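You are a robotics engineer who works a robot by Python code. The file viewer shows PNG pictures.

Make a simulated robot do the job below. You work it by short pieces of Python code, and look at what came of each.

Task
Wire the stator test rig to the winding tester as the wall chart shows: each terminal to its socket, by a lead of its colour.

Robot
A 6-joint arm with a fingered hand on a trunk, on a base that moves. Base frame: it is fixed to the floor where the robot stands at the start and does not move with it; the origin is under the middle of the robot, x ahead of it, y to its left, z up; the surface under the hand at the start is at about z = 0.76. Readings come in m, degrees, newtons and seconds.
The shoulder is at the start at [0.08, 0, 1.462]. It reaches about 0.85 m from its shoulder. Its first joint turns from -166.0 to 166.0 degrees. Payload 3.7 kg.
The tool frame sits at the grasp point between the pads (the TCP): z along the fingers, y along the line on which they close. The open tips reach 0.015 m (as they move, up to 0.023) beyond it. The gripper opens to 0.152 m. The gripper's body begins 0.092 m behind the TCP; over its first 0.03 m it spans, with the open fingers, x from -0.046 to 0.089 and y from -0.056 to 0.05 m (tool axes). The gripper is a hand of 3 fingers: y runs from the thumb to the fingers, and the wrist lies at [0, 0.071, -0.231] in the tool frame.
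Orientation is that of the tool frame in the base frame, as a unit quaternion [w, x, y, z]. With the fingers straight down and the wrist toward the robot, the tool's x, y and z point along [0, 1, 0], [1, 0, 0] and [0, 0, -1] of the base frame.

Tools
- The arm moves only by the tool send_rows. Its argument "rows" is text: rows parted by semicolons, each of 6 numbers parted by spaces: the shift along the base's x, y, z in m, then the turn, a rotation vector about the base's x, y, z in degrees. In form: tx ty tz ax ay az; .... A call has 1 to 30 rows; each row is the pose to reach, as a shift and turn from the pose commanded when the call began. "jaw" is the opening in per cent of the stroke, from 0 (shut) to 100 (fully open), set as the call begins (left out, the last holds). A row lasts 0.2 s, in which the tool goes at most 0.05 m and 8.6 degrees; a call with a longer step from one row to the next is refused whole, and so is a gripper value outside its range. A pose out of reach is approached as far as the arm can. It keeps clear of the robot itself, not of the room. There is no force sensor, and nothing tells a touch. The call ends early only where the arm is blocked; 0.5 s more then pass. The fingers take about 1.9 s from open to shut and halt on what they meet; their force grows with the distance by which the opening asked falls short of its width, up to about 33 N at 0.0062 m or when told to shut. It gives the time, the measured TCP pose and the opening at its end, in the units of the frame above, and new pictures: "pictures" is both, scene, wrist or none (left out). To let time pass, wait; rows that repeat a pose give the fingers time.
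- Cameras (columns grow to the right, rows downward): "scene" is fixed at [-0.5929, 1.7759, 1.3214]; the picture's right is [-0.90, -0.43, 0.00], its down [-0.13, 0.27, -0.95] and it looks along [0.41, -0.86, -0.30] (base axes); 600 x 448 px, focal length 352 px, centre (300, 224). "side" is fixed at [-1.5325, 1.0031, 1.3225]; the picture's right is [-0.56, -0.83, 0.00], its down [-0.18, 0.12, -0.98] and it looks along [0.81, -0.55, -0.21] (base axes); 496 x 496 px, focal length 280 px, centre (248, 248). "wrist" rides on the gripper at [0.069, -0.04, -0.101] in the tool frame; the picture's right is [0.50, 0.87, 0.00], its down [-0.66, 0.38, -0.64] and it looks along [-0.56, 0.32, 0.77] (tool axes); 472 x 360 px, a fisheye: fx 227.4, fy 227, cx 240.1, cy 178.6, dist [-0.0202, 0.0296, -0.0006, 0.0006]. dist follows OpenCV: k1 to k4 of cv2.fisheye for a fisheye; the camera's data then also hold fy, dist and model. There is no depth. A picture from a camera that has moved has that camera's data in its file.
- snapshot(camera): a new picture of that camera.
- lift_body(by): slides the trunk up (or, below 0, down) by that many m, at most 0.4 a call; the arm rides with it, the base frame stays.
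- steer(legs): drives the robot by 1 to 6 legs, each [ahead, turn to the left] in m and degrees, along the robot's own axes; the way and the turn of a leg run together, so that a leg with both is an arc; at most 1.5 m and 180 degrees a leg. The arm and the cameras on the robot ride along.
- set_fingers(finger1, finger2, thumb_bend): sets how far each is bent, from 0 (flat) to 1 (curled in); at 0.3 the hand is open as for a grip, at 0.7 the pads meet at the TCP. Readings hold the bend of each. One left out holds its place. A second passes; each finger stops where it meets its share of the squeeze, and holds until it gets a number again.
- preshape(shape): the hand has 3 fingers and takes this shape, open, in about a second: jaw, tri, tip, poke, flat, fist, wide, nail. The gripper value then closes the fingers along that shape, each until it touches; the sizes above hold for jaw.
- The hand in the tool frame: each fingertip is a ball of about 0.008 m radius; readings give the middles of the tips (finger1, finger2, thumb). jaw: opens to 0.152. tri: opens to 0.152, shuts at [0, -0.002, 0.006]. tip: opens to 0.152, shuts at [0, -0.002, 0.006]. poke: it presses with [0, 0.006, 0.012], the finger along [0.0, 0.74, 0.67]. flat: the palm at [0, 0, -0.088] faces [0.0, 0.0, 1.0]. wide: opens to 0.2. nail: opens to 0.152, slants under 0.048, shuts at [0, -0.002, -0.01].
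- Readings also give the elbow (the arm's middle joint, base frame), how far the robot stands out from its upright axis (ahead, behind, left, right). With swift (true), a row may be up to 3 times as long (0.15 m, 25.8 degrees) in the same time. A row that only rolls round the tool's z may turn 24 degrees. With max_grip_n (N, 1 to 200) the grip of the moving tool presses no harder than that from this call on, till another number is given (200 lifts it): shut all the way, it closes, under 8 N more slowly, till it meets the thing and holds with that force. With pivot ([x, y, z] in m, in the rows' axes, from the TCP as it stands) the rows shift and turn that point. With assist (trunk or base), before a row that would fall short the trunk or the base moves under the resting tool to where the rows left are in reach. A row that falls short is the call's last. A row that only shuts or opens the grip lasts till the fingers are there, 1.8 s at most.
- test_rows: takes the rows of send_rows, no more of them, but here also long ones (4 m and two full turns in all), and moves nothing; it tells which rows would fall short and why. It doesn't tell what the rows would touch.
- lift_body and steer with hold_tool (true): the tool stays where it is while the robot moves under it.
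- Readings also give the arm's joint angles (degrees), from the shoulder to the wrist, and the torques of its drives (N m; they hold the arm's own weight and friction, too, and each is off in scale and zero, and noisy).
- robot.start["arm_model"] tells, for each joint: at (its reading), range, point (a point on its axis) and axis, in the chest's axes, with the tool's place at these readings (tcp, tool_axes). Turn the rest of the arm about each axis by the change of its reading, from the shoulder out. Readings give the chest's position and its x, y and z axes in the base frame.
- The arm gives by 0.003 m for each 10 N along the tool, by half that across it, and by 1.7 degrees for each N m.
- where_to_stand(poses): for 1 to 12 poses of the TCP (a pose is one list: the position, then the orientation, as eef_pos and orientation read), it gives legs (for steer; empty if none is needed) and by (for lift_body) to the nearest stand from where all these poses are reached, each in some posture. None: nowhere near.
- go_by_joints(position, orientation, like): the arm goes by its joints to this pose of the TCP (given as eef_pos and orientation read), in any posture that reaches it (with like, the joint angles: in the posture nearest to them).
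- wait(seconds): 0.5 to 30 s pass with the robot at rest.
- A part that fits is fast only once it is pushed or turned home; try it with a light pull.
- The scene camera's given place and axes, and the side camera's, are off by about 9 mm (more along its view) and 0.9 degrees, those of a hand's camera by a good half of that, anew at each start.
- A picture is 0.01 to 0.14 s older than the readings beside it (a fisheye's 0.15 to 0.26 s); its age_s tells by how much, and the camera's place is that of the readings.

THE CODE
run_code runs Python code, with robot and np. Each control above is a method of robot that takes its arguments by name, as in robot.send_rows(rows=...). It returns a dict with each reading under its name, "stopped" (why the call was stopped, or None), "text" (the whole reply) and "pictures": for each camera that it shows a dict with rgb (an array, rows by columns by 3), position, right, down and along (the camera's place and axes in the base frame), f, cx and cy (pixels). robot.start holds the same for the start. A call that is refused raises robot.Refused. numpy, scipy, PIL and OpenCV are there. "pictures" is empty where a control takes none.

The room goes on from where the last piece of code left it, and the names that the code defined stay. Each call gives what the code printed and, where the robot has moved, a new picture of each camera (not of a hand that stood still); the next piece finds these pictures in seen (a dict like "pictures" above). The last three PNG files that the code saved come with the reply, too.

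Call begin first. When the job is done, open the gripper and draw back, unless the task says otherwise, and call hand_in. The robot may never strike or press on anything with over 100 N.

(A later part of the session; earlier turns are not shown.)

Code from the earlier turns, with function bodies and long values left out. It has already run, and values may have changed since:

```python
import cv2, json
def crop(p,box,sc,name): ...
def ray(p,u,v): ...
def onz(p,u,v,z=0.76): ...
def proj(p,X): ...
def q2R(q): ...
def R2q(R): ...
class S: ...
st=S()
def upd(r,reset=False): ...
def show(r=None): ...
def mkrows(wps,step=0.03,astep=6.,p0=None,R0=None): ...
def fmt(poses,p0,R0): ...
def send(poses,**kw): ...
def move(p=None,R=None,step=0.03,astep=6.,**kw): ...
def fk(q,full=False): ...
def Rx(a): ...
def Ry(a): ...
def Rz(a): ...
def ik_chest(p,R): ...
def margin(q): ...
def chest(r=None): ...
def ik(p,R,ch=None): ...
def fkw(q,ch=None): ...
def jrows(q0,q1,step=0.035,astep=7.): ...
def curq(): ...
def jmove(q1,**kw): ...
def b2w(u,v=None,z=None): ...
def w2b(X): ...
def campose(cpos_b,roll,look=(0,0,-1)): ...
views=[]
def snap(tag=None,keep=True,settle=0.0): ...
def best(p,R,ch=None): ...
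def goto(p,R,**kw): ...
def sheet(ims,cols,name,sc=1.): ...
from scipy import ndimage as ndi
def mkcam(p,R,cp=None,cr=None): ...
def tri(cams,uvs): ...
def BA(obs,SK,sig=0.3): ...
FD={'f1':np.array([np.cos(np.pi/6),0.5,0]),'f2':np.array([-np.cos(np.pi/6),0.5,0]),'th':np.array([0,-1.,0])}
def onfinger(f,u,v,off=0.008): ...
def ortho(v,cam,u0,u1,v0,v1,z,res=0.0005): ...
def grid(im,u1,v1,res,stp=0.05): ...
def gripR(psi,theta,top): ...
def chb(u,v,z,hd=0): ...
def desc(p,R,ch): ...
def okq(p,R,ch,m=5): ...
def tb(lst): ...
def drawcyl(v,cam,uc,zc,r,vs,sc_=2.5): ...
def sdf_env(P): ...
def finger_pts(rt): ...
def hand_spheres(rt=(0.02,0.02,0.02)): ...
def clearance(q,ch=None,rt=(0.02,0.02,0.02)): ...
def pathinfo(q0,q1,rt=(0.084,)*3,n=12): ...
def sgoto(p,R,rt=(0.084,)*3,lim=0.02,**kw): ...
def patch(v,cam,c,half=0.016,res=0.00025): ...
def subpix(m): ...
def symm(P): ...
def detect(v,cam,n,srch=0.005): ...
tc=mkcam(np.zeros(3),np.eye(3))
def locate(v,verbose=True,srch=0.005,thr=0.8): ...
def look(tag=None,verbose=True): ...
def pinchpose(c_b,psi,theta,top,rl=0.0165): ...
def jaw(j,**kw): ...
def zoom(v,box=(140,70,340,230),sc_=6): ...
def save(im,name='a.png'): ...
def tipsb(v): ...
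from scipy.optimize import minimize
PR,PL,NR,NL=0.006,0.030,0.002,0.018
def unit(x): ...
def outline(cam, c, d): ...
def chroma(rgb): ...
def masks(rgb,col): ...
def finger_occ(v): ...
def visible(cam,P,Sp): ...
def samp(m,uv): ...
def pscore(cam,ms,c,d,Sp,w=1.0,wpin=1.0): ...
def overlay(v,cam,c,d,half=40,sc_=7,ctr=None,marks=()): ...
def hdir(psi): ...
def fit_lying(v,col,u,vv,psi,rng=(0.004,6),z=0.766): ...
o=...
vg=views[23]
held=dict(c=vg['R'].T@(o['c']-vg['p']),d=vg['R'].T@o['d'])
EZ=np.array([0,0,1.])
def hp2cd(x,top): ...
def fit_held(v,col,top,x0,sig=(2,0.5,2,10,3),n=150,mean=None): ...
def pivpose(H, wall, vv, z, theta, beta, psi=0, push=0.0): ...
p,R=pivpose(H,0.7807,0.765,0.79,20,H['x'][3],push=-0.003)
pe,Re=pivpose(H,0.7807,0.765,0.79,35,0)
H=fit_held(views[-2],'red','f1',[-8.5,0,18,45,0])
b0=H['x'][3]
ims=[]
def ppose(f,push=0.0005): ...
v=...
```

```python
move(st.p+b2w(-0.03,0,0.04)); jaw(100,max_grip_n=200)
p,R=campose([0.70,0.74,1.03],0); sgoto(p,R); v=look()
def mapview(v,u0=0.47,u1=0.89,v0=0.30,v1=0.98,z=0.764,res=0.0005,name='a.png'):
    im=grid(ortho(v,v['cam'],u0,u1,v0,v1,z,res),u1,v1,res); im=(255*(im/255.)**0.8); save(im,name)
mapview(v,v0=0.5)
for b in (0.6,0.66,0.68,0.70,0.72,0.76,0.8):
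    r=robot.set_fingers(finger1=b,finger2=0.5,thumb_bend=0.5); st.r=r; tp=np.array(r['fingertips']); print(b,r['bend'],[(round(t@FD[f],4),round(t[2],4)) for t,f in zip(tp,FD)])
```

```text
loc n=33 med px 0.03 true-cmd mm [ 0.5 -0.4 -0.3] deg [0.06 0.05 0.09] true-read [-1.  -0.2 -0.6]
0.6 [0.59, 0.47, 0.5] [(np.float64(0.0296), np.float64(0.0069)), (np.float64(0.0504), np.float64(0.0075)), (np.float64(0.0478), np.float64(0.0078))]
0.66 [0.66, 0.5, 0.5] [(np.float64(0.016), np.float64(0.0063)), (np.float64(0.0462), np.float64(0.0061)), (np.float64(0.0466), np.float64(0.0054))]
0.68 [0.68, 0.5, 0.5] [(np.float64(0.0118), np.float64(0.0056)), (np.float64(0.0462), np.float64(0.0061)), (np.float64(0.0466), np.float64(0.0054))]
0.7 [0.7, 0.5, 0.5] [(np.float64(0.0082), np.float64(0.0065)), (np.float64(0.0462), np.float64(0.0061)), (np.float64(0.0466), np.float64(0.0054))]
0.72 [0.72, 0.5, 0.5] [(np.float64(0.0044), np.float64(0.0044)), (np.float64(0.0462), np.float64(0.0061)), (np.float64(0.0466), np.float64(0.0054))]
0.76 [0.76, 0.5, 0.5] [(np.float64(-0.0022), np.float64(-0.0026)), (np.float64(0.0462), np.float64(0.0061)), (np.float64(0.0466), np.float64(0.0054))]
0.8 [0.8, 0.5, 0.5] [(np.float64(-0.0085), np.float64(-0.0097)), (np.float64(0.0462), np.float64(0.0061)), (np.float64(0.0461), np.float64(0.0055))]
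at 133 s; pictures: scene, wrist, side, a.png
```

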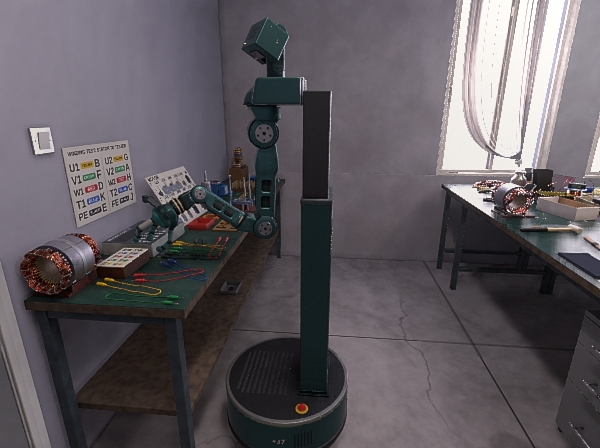

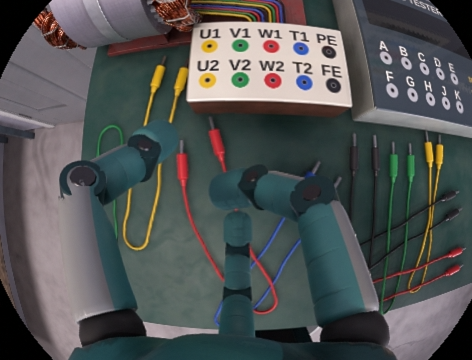

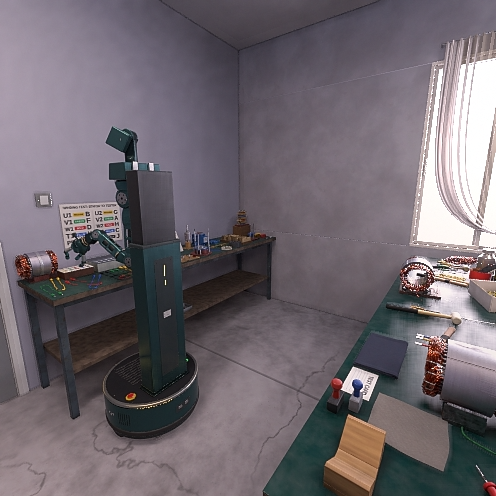

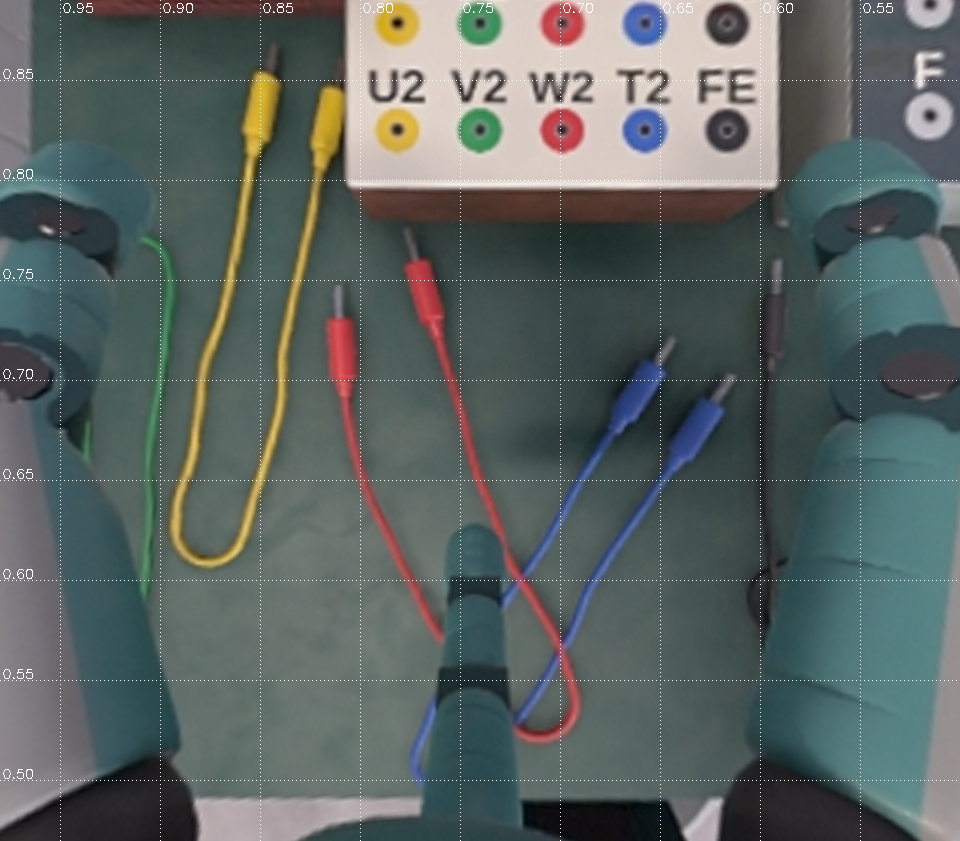

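```python
FI={'f1':'finger1','f2':'finger2','th':'thumb_bend'}
def r2b(r): return 0.3+0.4*(0.084-r)/0.076
def fingers(O,rp,ro,**kw):
    a={FI[f]:float(r2b(ro if f==O else rp)) for f in FD if (ro if f==O else rp) is not None}
    r=robot.set_fingers(**a); st.r=r; return r
def radii(r=None):
    tp=np.array((r or st.r)['fingertips']); return [(round(float(t@FD[f])*1000,1),round(float(t[2])*1000,1)) for t,f in zip(tp,FD)]
def sideR(psi,theta,O,side):
    # side=+1: finger O on the plug's left, -1 on its right. theta: hand tilted so that it points forward
    f=hdir(psi); k=EZ; th=np.radians(theta); z=np.sin(th)*f-np.cos(th)*k; o=side*np.cross(k,f); e=FD[O]
    return np.array([o,np.cross(z,o),z]).T@np.array([e,np.cross(EZ,e),EZ])
def setchest(z):
    dz=z-chest()[0][2]
    if abs(dz)>0.005:
        r=robot.lift_body(by=float(dz),hold_tool=True); upd(r,True)
        if r['stopped']: print(r['text'])
pl=fit_lying(v,'red',0.7305,0.8095,2); print(pl['b'],pl['psi'],pl['score'])
def sidepose(pl,O,side,gap,z,back=0.0175,rp=0.009,theta=0):
    R=sideR(pl['psi'],theta,O,side); G=pl['c']-pl['d']*back; G=np.array([G[0],G[1],z])
    return G-R@(FD[O]*(-rp/2+gap)+EZ*0.006),R
for zc in(1.27,1.33,1.37):
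    print(zc,desc(*sidepose(pl,'f1',-1,0.016,0.768),chb(0.221,0.61,zc)),desc(*sidepose(pl,'f1',-1,0.016,0.84),chb(0.221,0.61,zc)),desc(b2w(0.745,0.59,0.82),sideR(0,-10,'f1',-1),chb(0.221,0.61,zc)),desc(b2w(0.76,0.59,0.84),sideR(0,30,'f1',-1),chb(0.221,0.61,zc)))
fingers('f1',0.009,0.0285); print(radii())
sgoto(*sidepose(pl,'f1',-1,0.016,0.80),rt=(0.03,0.01,0.01),lim=0.012)
v=look(); pl=fit_lying(v,'red',*pl['b'][:2],pl['psi']); print(pl['b'],pl['psi'],pl['score'],v['q'])
save(overlay(v,v['cam'],pl['c'],pl['d'],60,5))
```

```text
[0.73034104 0.80955226 0.766     ] 4.102965863754 43.59269714355469
1.27 5,-69,171 e91 - 21,-92,149 e90 34,-56,130 e113
1.33 6,-56,170 e80 5,-71,171 e93 22,-80,145 e80 41,-46,119 e102 | -138,46,-60 e102
1.37 7,-47,168 e70 5,-63,170 e86 22,-73,141 e72 47,-39,110 e93 | -132,39,-69 e93
[(27.6, 6.4), (14.9, 7.2), (10.3, 5.3)]
Traceback (most recent call last):
  File "code30", line 25, in <module>
    sgoto(*sidepose(pl,'f1',-1,0.016,0.80),rt=(0.03,0.01,0.01),lim=0.012)
    ~~~~~^^^^^^^^^^^^^^^^^^^^^^^^^^^^^^^^^^^^^^^^^^^^^^^^^^^^^^^^^^^^^^^^
  File "code17", line 6, in sgoto
    if q is None: raise RuntimeError('no ik')
                  ^^^^^^^^^^^^^^^^^^^^^^^^^^^
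RuntimeError: no ik
at 134 s; pictures: scene, wrist, side
```

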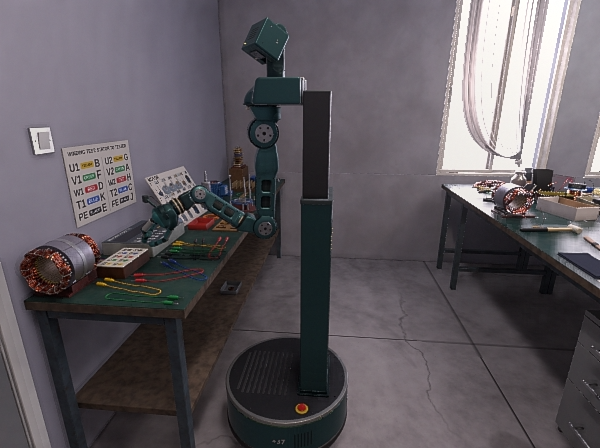

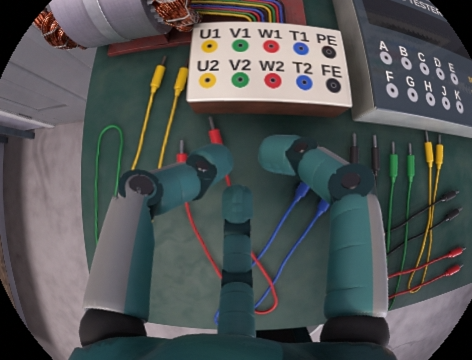

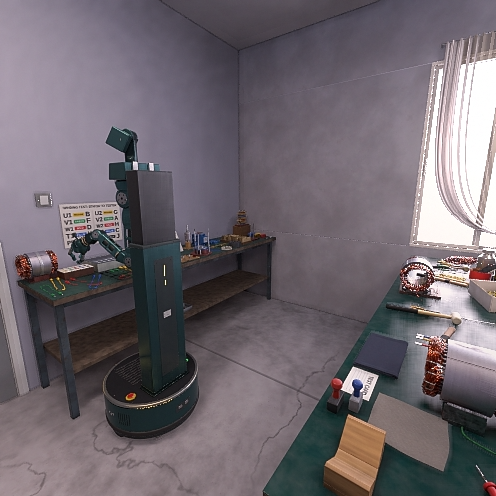

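```python
print(radii(robot.wait(seconds=0.5)))
setchest(1.34); print(w2b(chest()[0]),w2b(st.p))
def setf(O,rp,ro):
    for i in range(3):
        fingers(O,rp,ro); rr=radii()
        if all(abs(x[0]-1000*(ro if f==O else rp))<1.6 for x,f in zip(rr,FD)): break
    return rr
print(setf('th',0.009,0.0285))
sgoto(*sidepose(pl,'th',1,0.016,0.83),rt=(0.01,0.01,0.03),lim=0.012)
v=look(); pl=fit_lying(v,'red',*pl['b'][:2],pl['psi']); print(pl['b'],pl['psi'],pl['score'],v['q'])
ims=[overlay(v,v['cam'],pl['c'],pl['d'],60,5)]
move(*sidepose(pl,'th',1,0.016,0.785))
v=look(); pl2=fit_lying(v,'red',*pl['b'][:2],pl['psi']); print(pl2['b'],pl2['psi'],pl2['score'],v['q'])
ims+=[overlay(v,v['cam'],pl2['c'],pl2['d'],60,5)]; sheet(ims,2,'a.png')
```

```text
[(28.2, 6.0), (10.4, 5.4), (10.3, 5.3)]
[0.22109115 0.61007436 1.3375    ] [0.70144154 0.74246924 0.8982    ]
[(9.7, 5.8), (10.4, 5.4), (29.1, 6.0)]
loc n=11 med px 0.04 true-cmd mm [-1.2  0.4  1.3] deg [ 0.03  0.13 -0.22] true-read [-0.9  0.8 -0.5]
[0.72949444 0.81000344 0.766     ] 3.632052795021051 39.580848693847656 [-15.2, 24.0, 0.0, 79.7, 39.1, -93.3, 107.6]
loc n=6 med px 0.06 true-cmd mm [-1.6  0.6  1.1] deg [-0.09 -0.12 -0.36] true-read [-0.3 -0.6  0.1]
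[0.73124405 0.80996661 0.766     ] 3.5720008691502434 34.21779251098633 [-15.5, 23.1, 0.0, 71.4, 39.0, -85.5, 102.2]
at 141 s; pictures: scene, wrist, side, a.png
```

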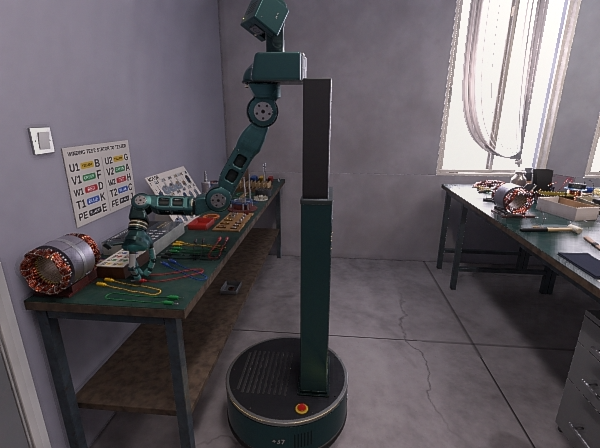

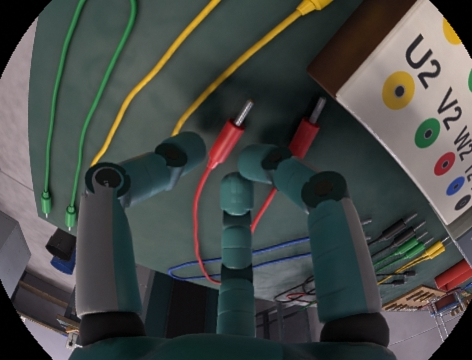

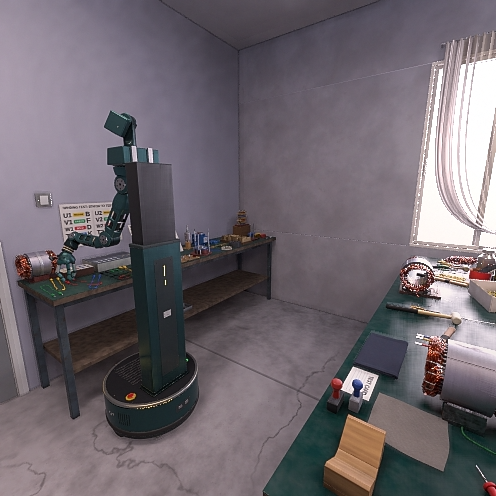

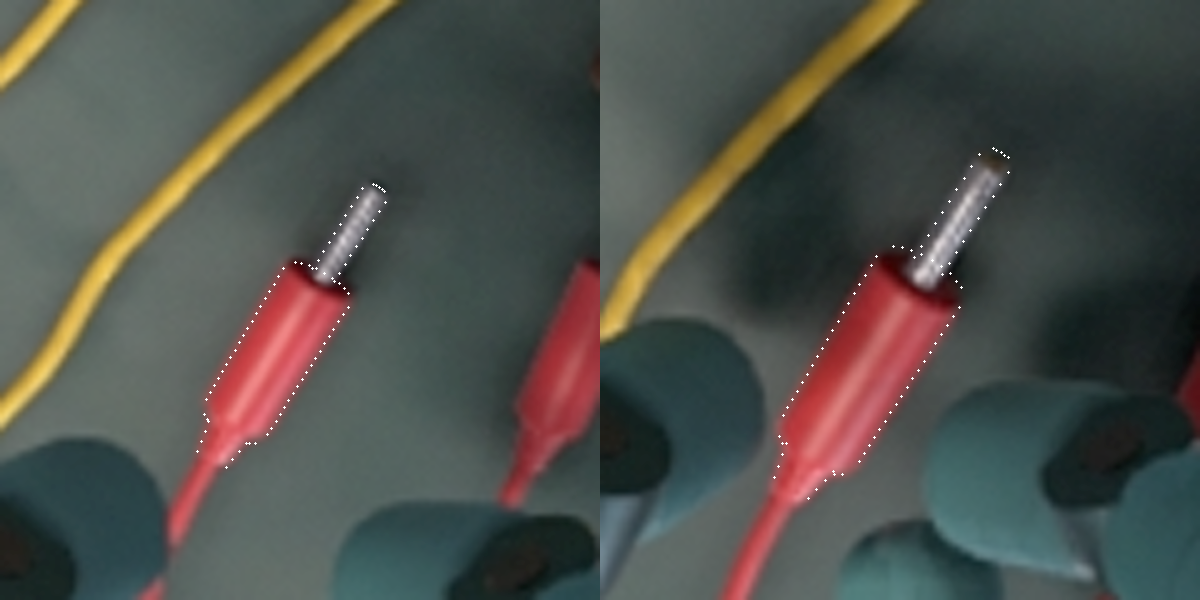

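```python
def sync(v):
    if v['nf']>=4: st.p=v['p'].copy(); st.R=v['R'].copy()
sync(v)
pl['c']=(pl['c']+pl2['c'])/2
move(*sidepose(pl,'th',1,0.0155,0.770),step=0.005)
for z in (0.769,0.768,0.767,0.766):
    move(*sidepose(pl,'th',1,0.0155,z)); v=look(); print(z,st.r['joint torques'][1],(v['p']+v['R']@[0,0,0.006])[2].round(4))
    if (v['p']-v['cp'])[2]>0.0008: break
save(zoom(v,(170,90,310,230),6))
```

```text
loc n=2 med px 0.05 true-cmd mm [ 0.5 -0.3  0.5] deg [ 0.03 -0.26  0.27] true-read [-0.   0.6  0.8]
0.769 10.57 0.7695
loc n=2 med px 0.06 true-cmd mm [ 0.5 -0.5  1.2] deg [ 0.05 -0.14  0.31] true-read [0.1 0.4 0.7]
0.768 10.03 0.7692
at 144 s; pictures: scene, wrist, side, a.png
```

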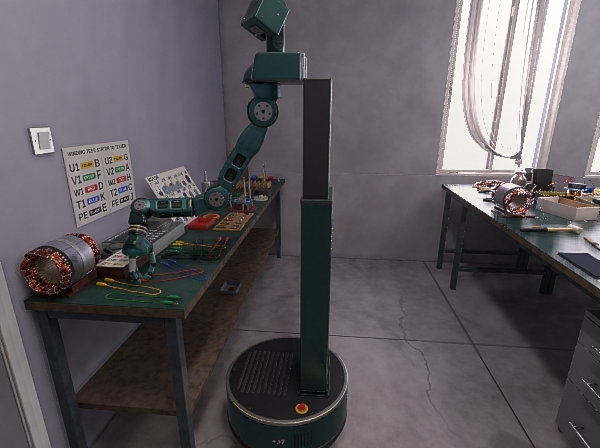

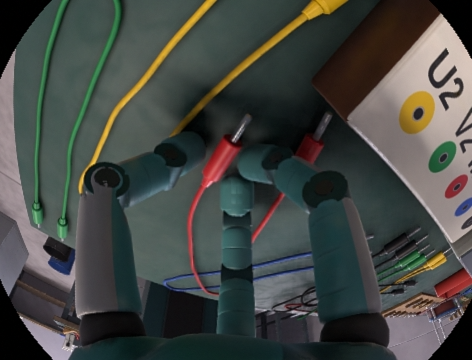

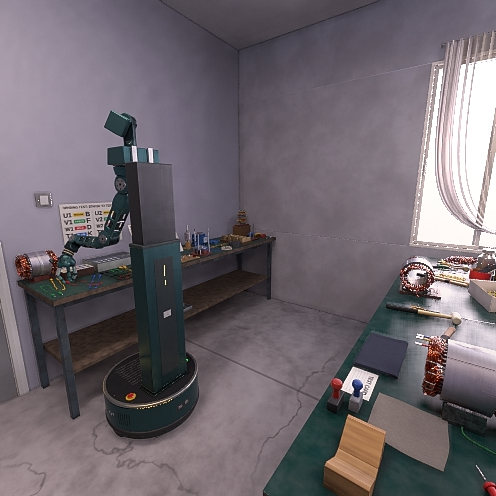

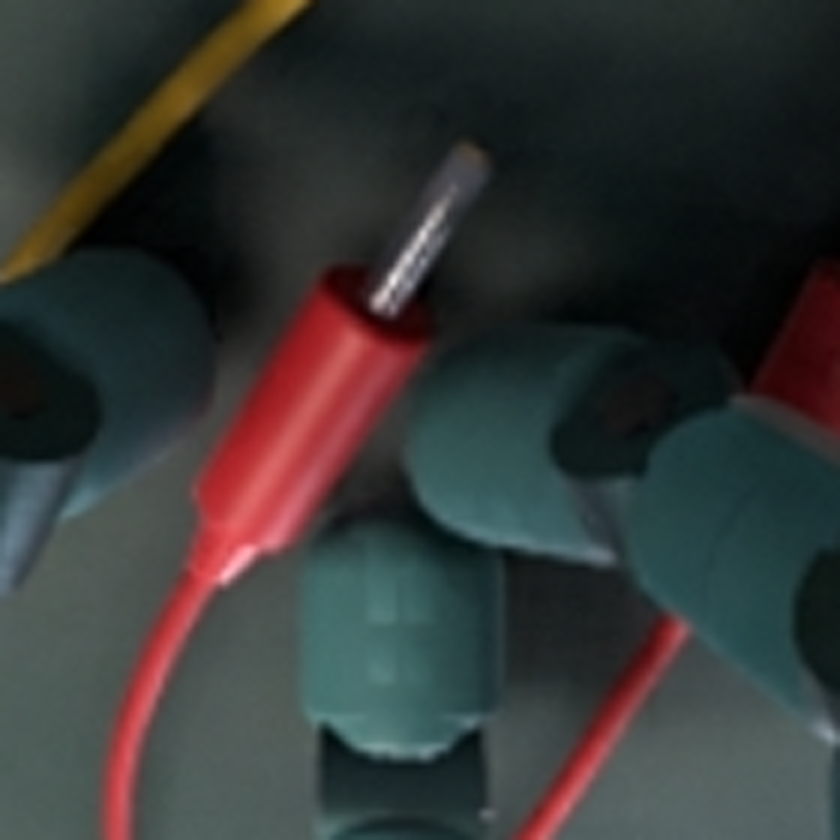

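```python
move(*sidepose(pl,'th',1,0.0135,0.7688),max_grip_n=5)
r=fingers('th',None,0.008); print(radii()); r=robot.wait(seconds=1); st.r=r; print(radii(),r['gripper_width'])
v=look(); ims=[zoom(v,(170,90,310,230),5)]
move(st.p+[0,0,0.03],step=0.006); v=look(); print(radii()); ims+=[zoom(v,(170,90,310,230),5)]
sheet(ims,2,'a.png')
```

```text
[(10.6, 7.0), (9.5, 5.8), (25.7, 7.9)]
[(10.6, 7.0), (9.5, 5.8), (25.7, 7.9)] 0.0169
loc n=2 med px 0.05 true-cmd mm [0.8 1.5 2.7] deg [ 0.43 -0.17  0.25] true-read [ 0.7  0.5 -0. ]
loc n=9 med px 0.03 true-cmd mm [ 0.6 -0.1 -0.3] deg [-0.13 -0.12  0.19] true-read [-0.7  1.  -0.1]
[(10.6, 7.0), (9.5, 5.8), (25.1, 8.9)]
at 149 s; pictures: scene, wrist, side, a.png
```

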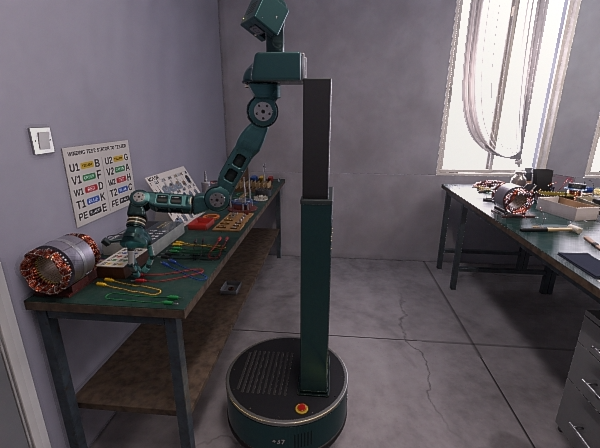

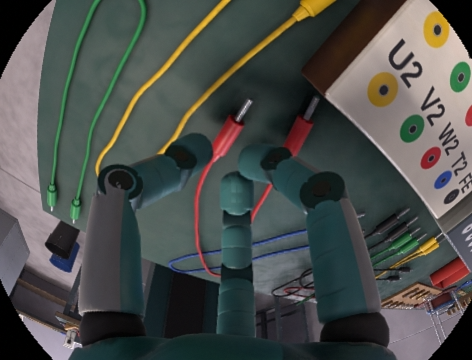

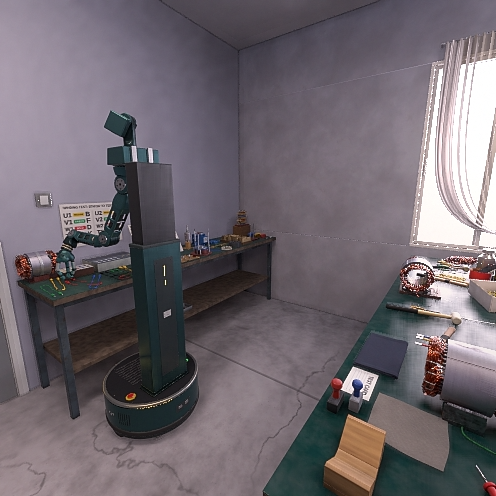

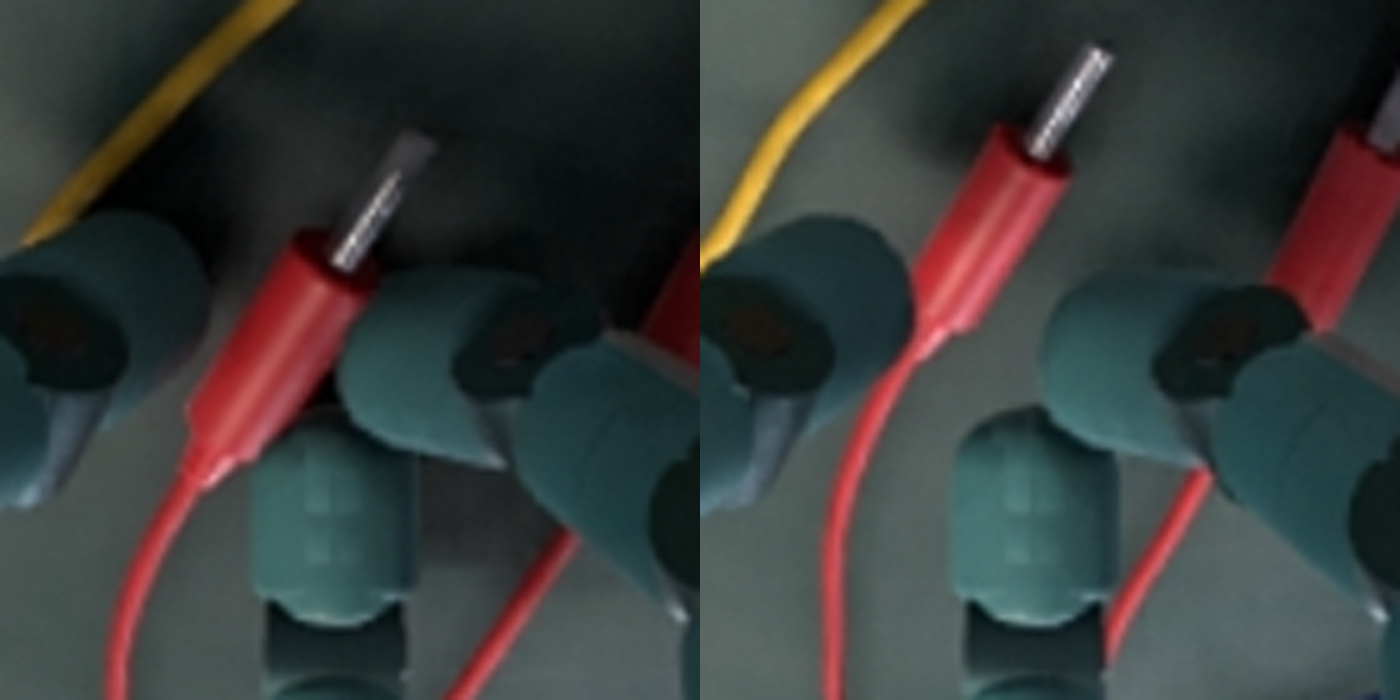

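```python
for ro in (0.0285,0.026,0.023,0.020,0.017,0.014,0.0285):
    fingers('th',None,ro); print(ro,radii())
v=look(); sync(v); pl=fit_lying(v,'red',*pl['b'][:2],pl['psi']); print(pl['b'],pl['psi'],pl['score'])
pl['c']=pl['c']-pl['d']*0.0008
move(*sidepose(pl,'th',1,0.0155,0.775),step=0.008); move(*sidepose(pl,'th',1,0.0155,0.7705)); move(*sidepose(pl,'th',1,0.0135,0.7705))
for ro in (0.024,0.02,0.008):
    fingers('th',None,ro); print(ro,radii())
v=look(); ims=[zoom(v,(170,90,310,230),5)]; print(radii())
move(st.p+[0,0,0.02],step=0.005); v=look(); print(radii()); ims+=[zoom(v,(170,90,310,230),5)]
sheet(ims,2,'a.png')
```

```text
0.0285 [(10.6, 7.0), (9.5, 5.8), (28.9, 5.9)]
0.026 [(10.6, 7.0), (9.5, 5.8), (27.8, 7.2)]
0.023 [(10.6, 7.0), (9.5, 5.8), (24.4, 5.8)]
0.02 [(10.6, 7.0), (9.5, 5.8), (21.7, 6.2)]
0.017 [(10.6, 7.0), (9.5, 5.8), (17.9, 5.8)]
0.014 [(10.6, 7.0), (9.5, 5.8), (16.0, 5.8)]
0.0285 [(10.6, 7.0), (9.5, 5.8), (23.9, 6.1)]
loc n=9 med px 0.03 true-cmd mm [ 0.7 -0.1 -0.3] deg [-0.13 -0.12  0.19] true-read [-0.7  1.  -0.1]
[0.73003175 0.8099511  0.766     ] 4.086508576327725 35.84376525878906
0.024 [(10.6, 7.0), (9.5, 5.8), (25.1, 7.4)]
0.02 [(10.6, 7.0), (9.5, 5.8), (21.8, 6.7)]
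0.008 [(10.6, 7.0), (9.5, 5.8), (20.2, 7.7)]
loc n=2 med px 0.11 true-cmd mm [-0.1 -0.4  0.8] deg [ 0.04  0.34 -0.09] true-read [ 0.5 -0.2  0.1]
[(10.6, 7.0), (9.5, 5.8), (20.2, 7.7)]
loc n=7 med px 0.04 true-cmd mm [-0.2 -0.2 -0.3] deg [-0.1   0.36 -0.27] true-read [ 0.4  0.  -0.6]
[(10.6, 7.0), (9.5, 5.8), (18.8, 9.4)]
at 164 s; pictures: scene, wrist, side, a.png
```

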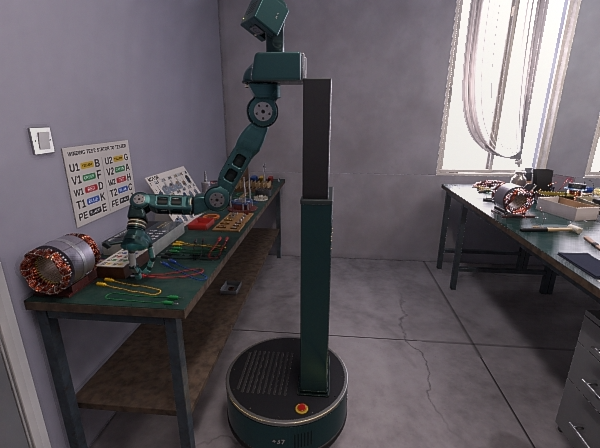

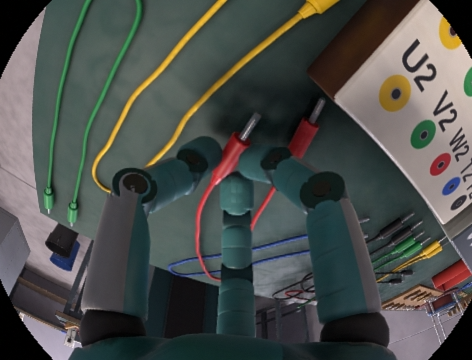

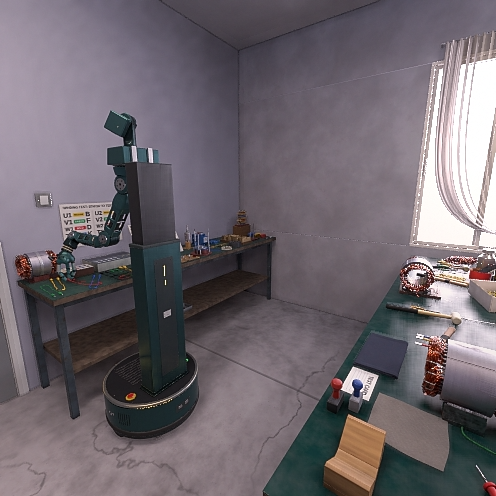

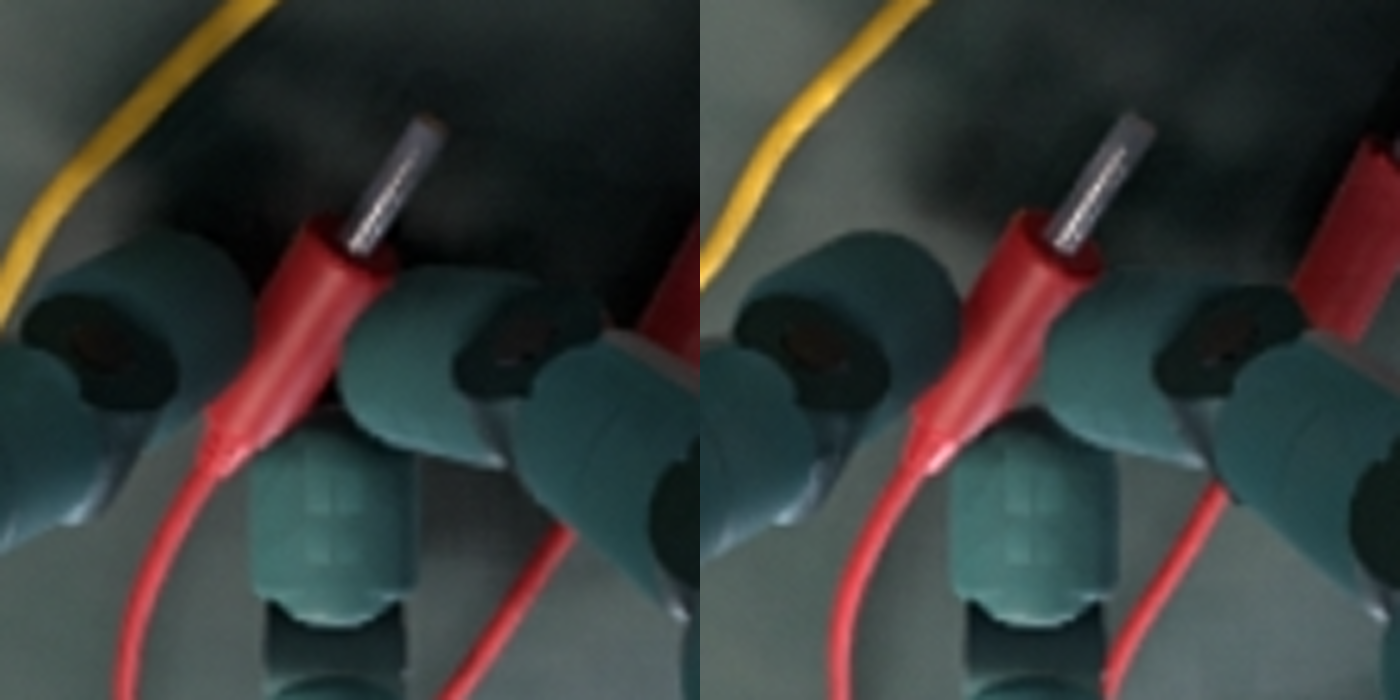

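```python
def axes(O,side):
    R=sideR(0,0,O,side); return R.T@hdir(0),FD[O]
def hp2cd(x,G):
    a,o=axes(*G); b,g=np.radians(x[3]),np.radians(x[4])
    d0=np.sin(b)*a+np.cos(b)*EZ; n=np.cos(b)*a-np.sin(b)*EZ
    d=d0*np.cos(g)+o*np.sin(g); P=o*x[0]/1000+EZ*0.009+n*x[1]/1000
    return P+d*x[2]/1000,d,P
G=('th',1)
H=fit_held(v,'red',G,[7,-1,18,90,0],sig=(0.8,1.5,2,4,4)); print(H['x'].round(1),H['score'])
save(overlay(v,tc,H['c'],H['d'],50,7,ctr=(235,160)))
def pivpose(H,wall,vv,z,theta,beta,psi=0,push=0.0,x1=None):
    x=H['x'].copy(); x[3]=beta
    c,d,P=hp2cd(x,H['top']); R=sideR(psi,theta,*H['top']); dw=R@d
    al=np.arcsin(-dw[2]); tipw=b2w(wall-(NR-0.0005)*np.sin(al)+push,vv,z)
    return tipw-R@(c+d*NL),R
rt=(0.01,0.01,0.019)
for vv in(0.72,0.68,0.625):
    for f in(0,.25,.5,.75,1):
        p,R=pivpose(H,0.7807,vv,0.803,-25+55*f,90*(1-f)); q=best(p,R); print(vv,f,w2b(p).round(3),None if q is None else (np.round(q),clearance(q,rt=rt)))
```

```text
[ 7.6  0.5 20.8 91.9  1.6] 33.45268172014421
0.72 0 [0.749 0.711 0.827] None
0.72 0.25 [0.749 0.711 0.833] (array([ -3.,  37.,   0.,  56.,  41., -98., 101.]), {'arm': (0.154, 'wall'), 'fing': (0.015, 'rig'), 'body': (0.033, 'stator')})
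0.72 0.5 [0.75  0.711 0.838] (array([ -4.,  25.,   0.,  78.,  40., -95., 100.]), {'arm': (0.202, 'tester'), 'fing': (0.022, 'rig'), 'body': (0.061, 'stator')})
0.72 0.75 [0.752 0.711 0.842] (array([ -4.,  16.,   0.,  91.,  39., -88.,  94.]), {'arm': (0.206, 'table'), 'fing': (0.024, 'rig'), 'body': (0.09, 'stator')})
0.72 1 [0.755 0.711 0.844] (array([ -5.,   7.,   0.,  99.,  39., -76.,  85.]), {'arm': (0.205, 'table'), 'fing': (0.027, 'rig'), 'body': (0.116, 'stator')})
0.68 0 [0.749 0.671 0.827] None
0.68 0.25 [0.749 0.671 0.833] (array([   1.,   36.,    0.,   56.,   41., -101.,   98.]), {'arm': (0.154, 'wall'), 'fing': (0.015, 'rig'), 'body': (0.066, 'stator')})
0.68 0.5 [0.75  0.671 0.838] (array([  1.,  25.,   0.,  78.,  41., -99.,  96.]), {'arm': (0.197, 'tester'), 'fing': (0.022, 'rig'), 'body': (0.086, 'stator')})
0.68 0.75 [0.752 0.671 0.842] (array([  2.,  16.,   0.,  91.,  40., -92.,  90.]), {'arm': (0.205, 'tester'), 'fing': (0.024, 'rig'), 'body': (0.109, 'stator')})
0.68 1 [0.755 0.671 0.844] (array([  2.,   7.,   0.,  99.,  41., -81.,  80.]), {'arm': (0.205, 'table'), 'fing': (0.027, 'rig'), 'body': (0.117, 'rig')})
0.625 0 [0.749 0.616 0.827] None
0.625 0.25 [0.749 0.616 0.833] (array([   8.,   37.,    0.,   54.,   40., -104.,   92.]), {'arm': (0.154, 'wall'), 'fing': (0.008, 'tester'), 'body': (0.086, 'tester')})
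0.625 0.5 [0.75  0.616 0.838] (array([   9.,   26.,    0.,   76.,   41., -103.,   90.]), {'arm': (0.197, 'tester'), 'fing': (0.017, 'tester'), 'body': (0.097, 'tester')})
0.625 0.75 [0.752 0.616 0.842] (array([ 10.,  17.,   0.,  90.,  42., -96.,  84.]), {'arm': (0.205, 'tester'), 'fing': (0.022, 'tester'), 'body': (0.104, 'tester')})
0.625 1 [0.755 0.616 0.844] (array([ 11.,   8.,   0.,  98.,  45., -86.,  73.]), {'arm': (0.206, 'table'), 'fing': (0.024, 'tester'), 'body': (0.108, 'tester')})
at 164 s; pictures: a.png
```

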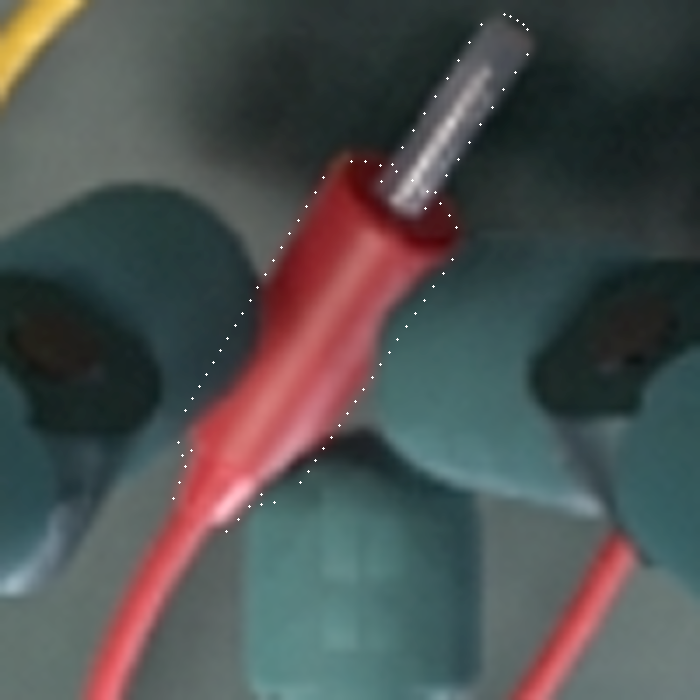

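```python
vv=0.715
for th0 in(-20,-17,-14,-11):
    q=best(*pivpose(H,0.7807,vv,0.803,th0,90))
    if q is not None and q[3]>25: break
print(th0,np.round(q),clearance(q,rt=rt))
b0=H['x'][3]
def ppose(f,push=0.0003): return pivpose(H,0.7807,vv,0.803+0.001*f,th0+(30-th0)*f,b0*(1-f),push=push)
p,R=ppose(0,-0.003)
send(mkrows([(st.p+[0,0,0.03],st.R),(p+b2w(-0.02,0,0.012),R)],0.015,4)); move(p,R,step=0.006)
v=look(); sync(v); ims=[overlay(v,tc,H['c'],H['d'],50,5,ctr=(235,160))]; print(radii())
move(*ppose(0,0.0),step=0.0015)
for k in range(2):
    send([ppose((k+j/4)/8) for j in(1,2,3,4)]); v=look(); print(radii())
    x=H['x'].copy(); x[3]=b0*(1-(k+1)/8); c,d,P=hp2cd(x,G); ims.append(overlay(v,tc,c,d,50,5,ctr=(235,160)))
sheet(ims,3,'a.png')
```

```text
-20 [ -3.  49.   0.  26.  41. -92.  96.] {'arm': (0.122, 'wall'), 'fing': (0.005, 'rig'), 'body': (0.025, 'stator')}
loc n=12 med px 0.08 true-cmd mm [ 0.5 -0.7  1.2] deg [ 0.2   0.13 -0.02] true-read [ 0.  -0.5  0.1]
[(10.6, 7.0), (9.5, 5.8), (18.8, 9.4)]
loc n=15 med px 0.04 true-cmd mm [-0.2  0.1 -0.9] deg [ 0.03  0.09 -0.09] true-read [-0.8  0.7  1. ]
[(10.6, 7.0), (9.5, 5.8), (18.8, 9.4)]
loc n=18 med px 0.05 true-cmd mm [-0.6  0.1 -0.6] deg [ 0.22  0.4  -0.02] true-read [-0.2  0.3  0.1]
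[(10.6, 7.0), (9.5, 5.8), (16.1, 10.1)]
at 172 s; pictures: scene, wrist, side, a.png
```

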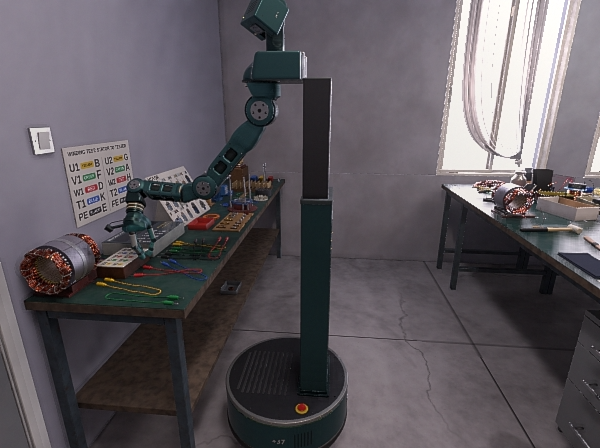

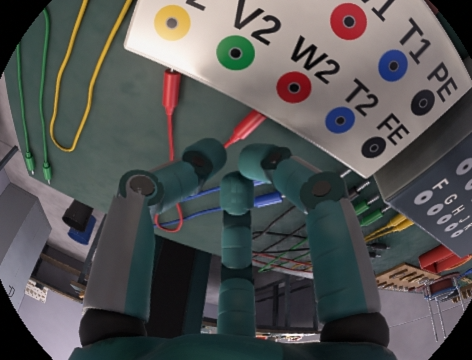

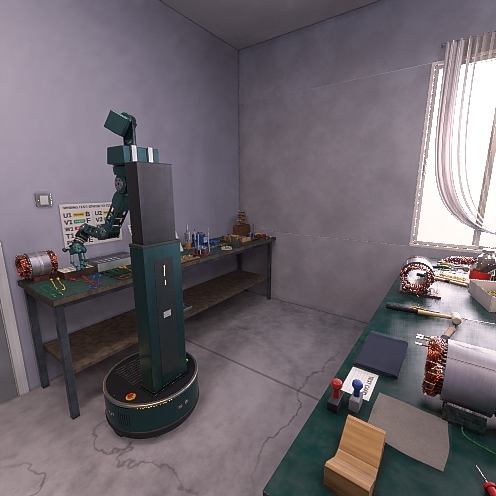

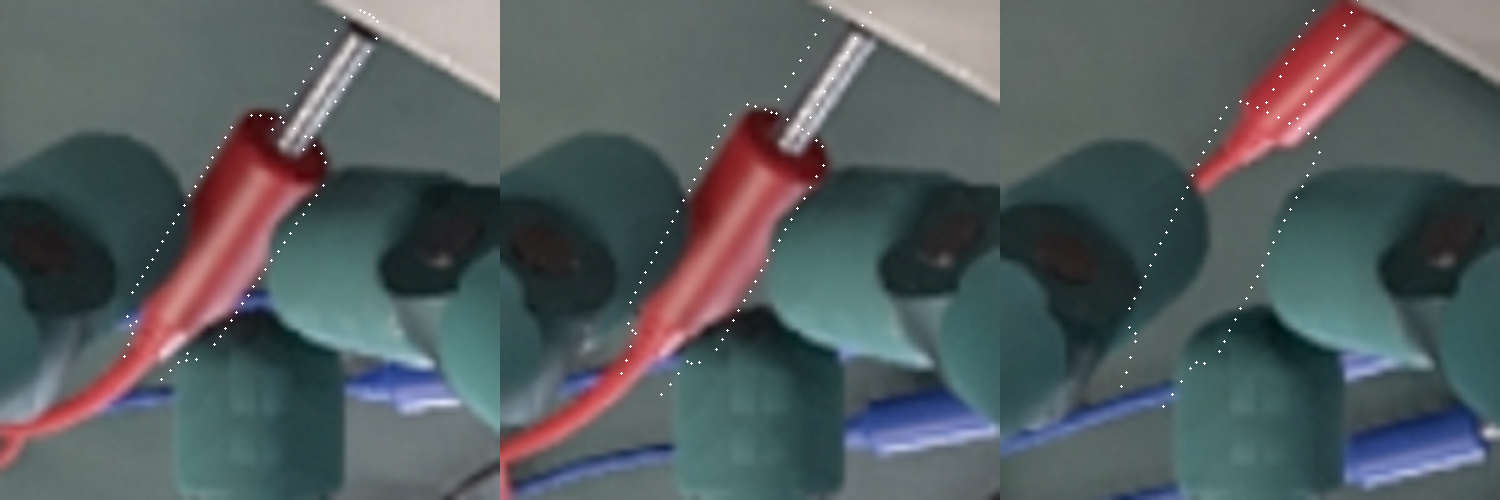

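```python
move(st.p+b2w(-0.03,0,0.04),sideR(0,10,*G)); jaw(100,max_grip_n=200)
p,R=campose([0.70,0.70,1.04],0); sgoto(p,R); v=look(); sync(v)
mapview(v,v0=0.5,name='b.png')
ims=[]
r=robot.set_fingers(finger1=0.6,finger2=0.6,thumb_bend=0.6)
for b in (0.7,0.8,0.9,1.0):
    for i in range(2): r=robot.set_fingers(thumb_bend=b); st.r=r
    v=snap(keep=False); print(b,r['bend'],radii()); ims.append(v['rgb'][100:360,60:400])
for b in (0.65,0.69):
    r=robot.set_fingers(finger1=b,finger2=b); st.r=r; v=snap(keep=False); print(b,r['bend'],radii()); ims.append(v['rgb'][100:360,60:400])
sheet(ims,3,'a.png',1.5)
```

```text
loc n=39 med px 0.03 true-cmd mm [-0.7 -0.6 -0.3] deg [-0.11  0.1   0.24] true-read [-0.2  0.4 -0.3]
0.7 [0.6, 0.6, 0.7] [(27.5, 6.5), (28.6, 5.6), (8.0, 5.4)]
0.8 [0.6, 0.6, 0.85] [(27.5, 6.5), (28.6, 5.6), (-12.8, -13.4)]
0.9 [0.6, 0.6, 0.91] [(27.5, 6.5), (28.6, 5.6), (-21.3, -21.6)]
1.0 [0.6, 0.6, 1.0] [(27.5, 6.5), (28.6, 5.6), (-30.2, -40.3)]
0.65 [0.65, 0.65, 1.0] [(18.0, 6.7), (18.7, 5.5), (-30.2, -40.3)]
0.69 [0.69, 0.69, 1.0] [(10.1, 5.7), (11.0, 6.0), (-30.7, -40.7)]
at 191 s; pictures: scene, wrist, side, b.png, a.png
```

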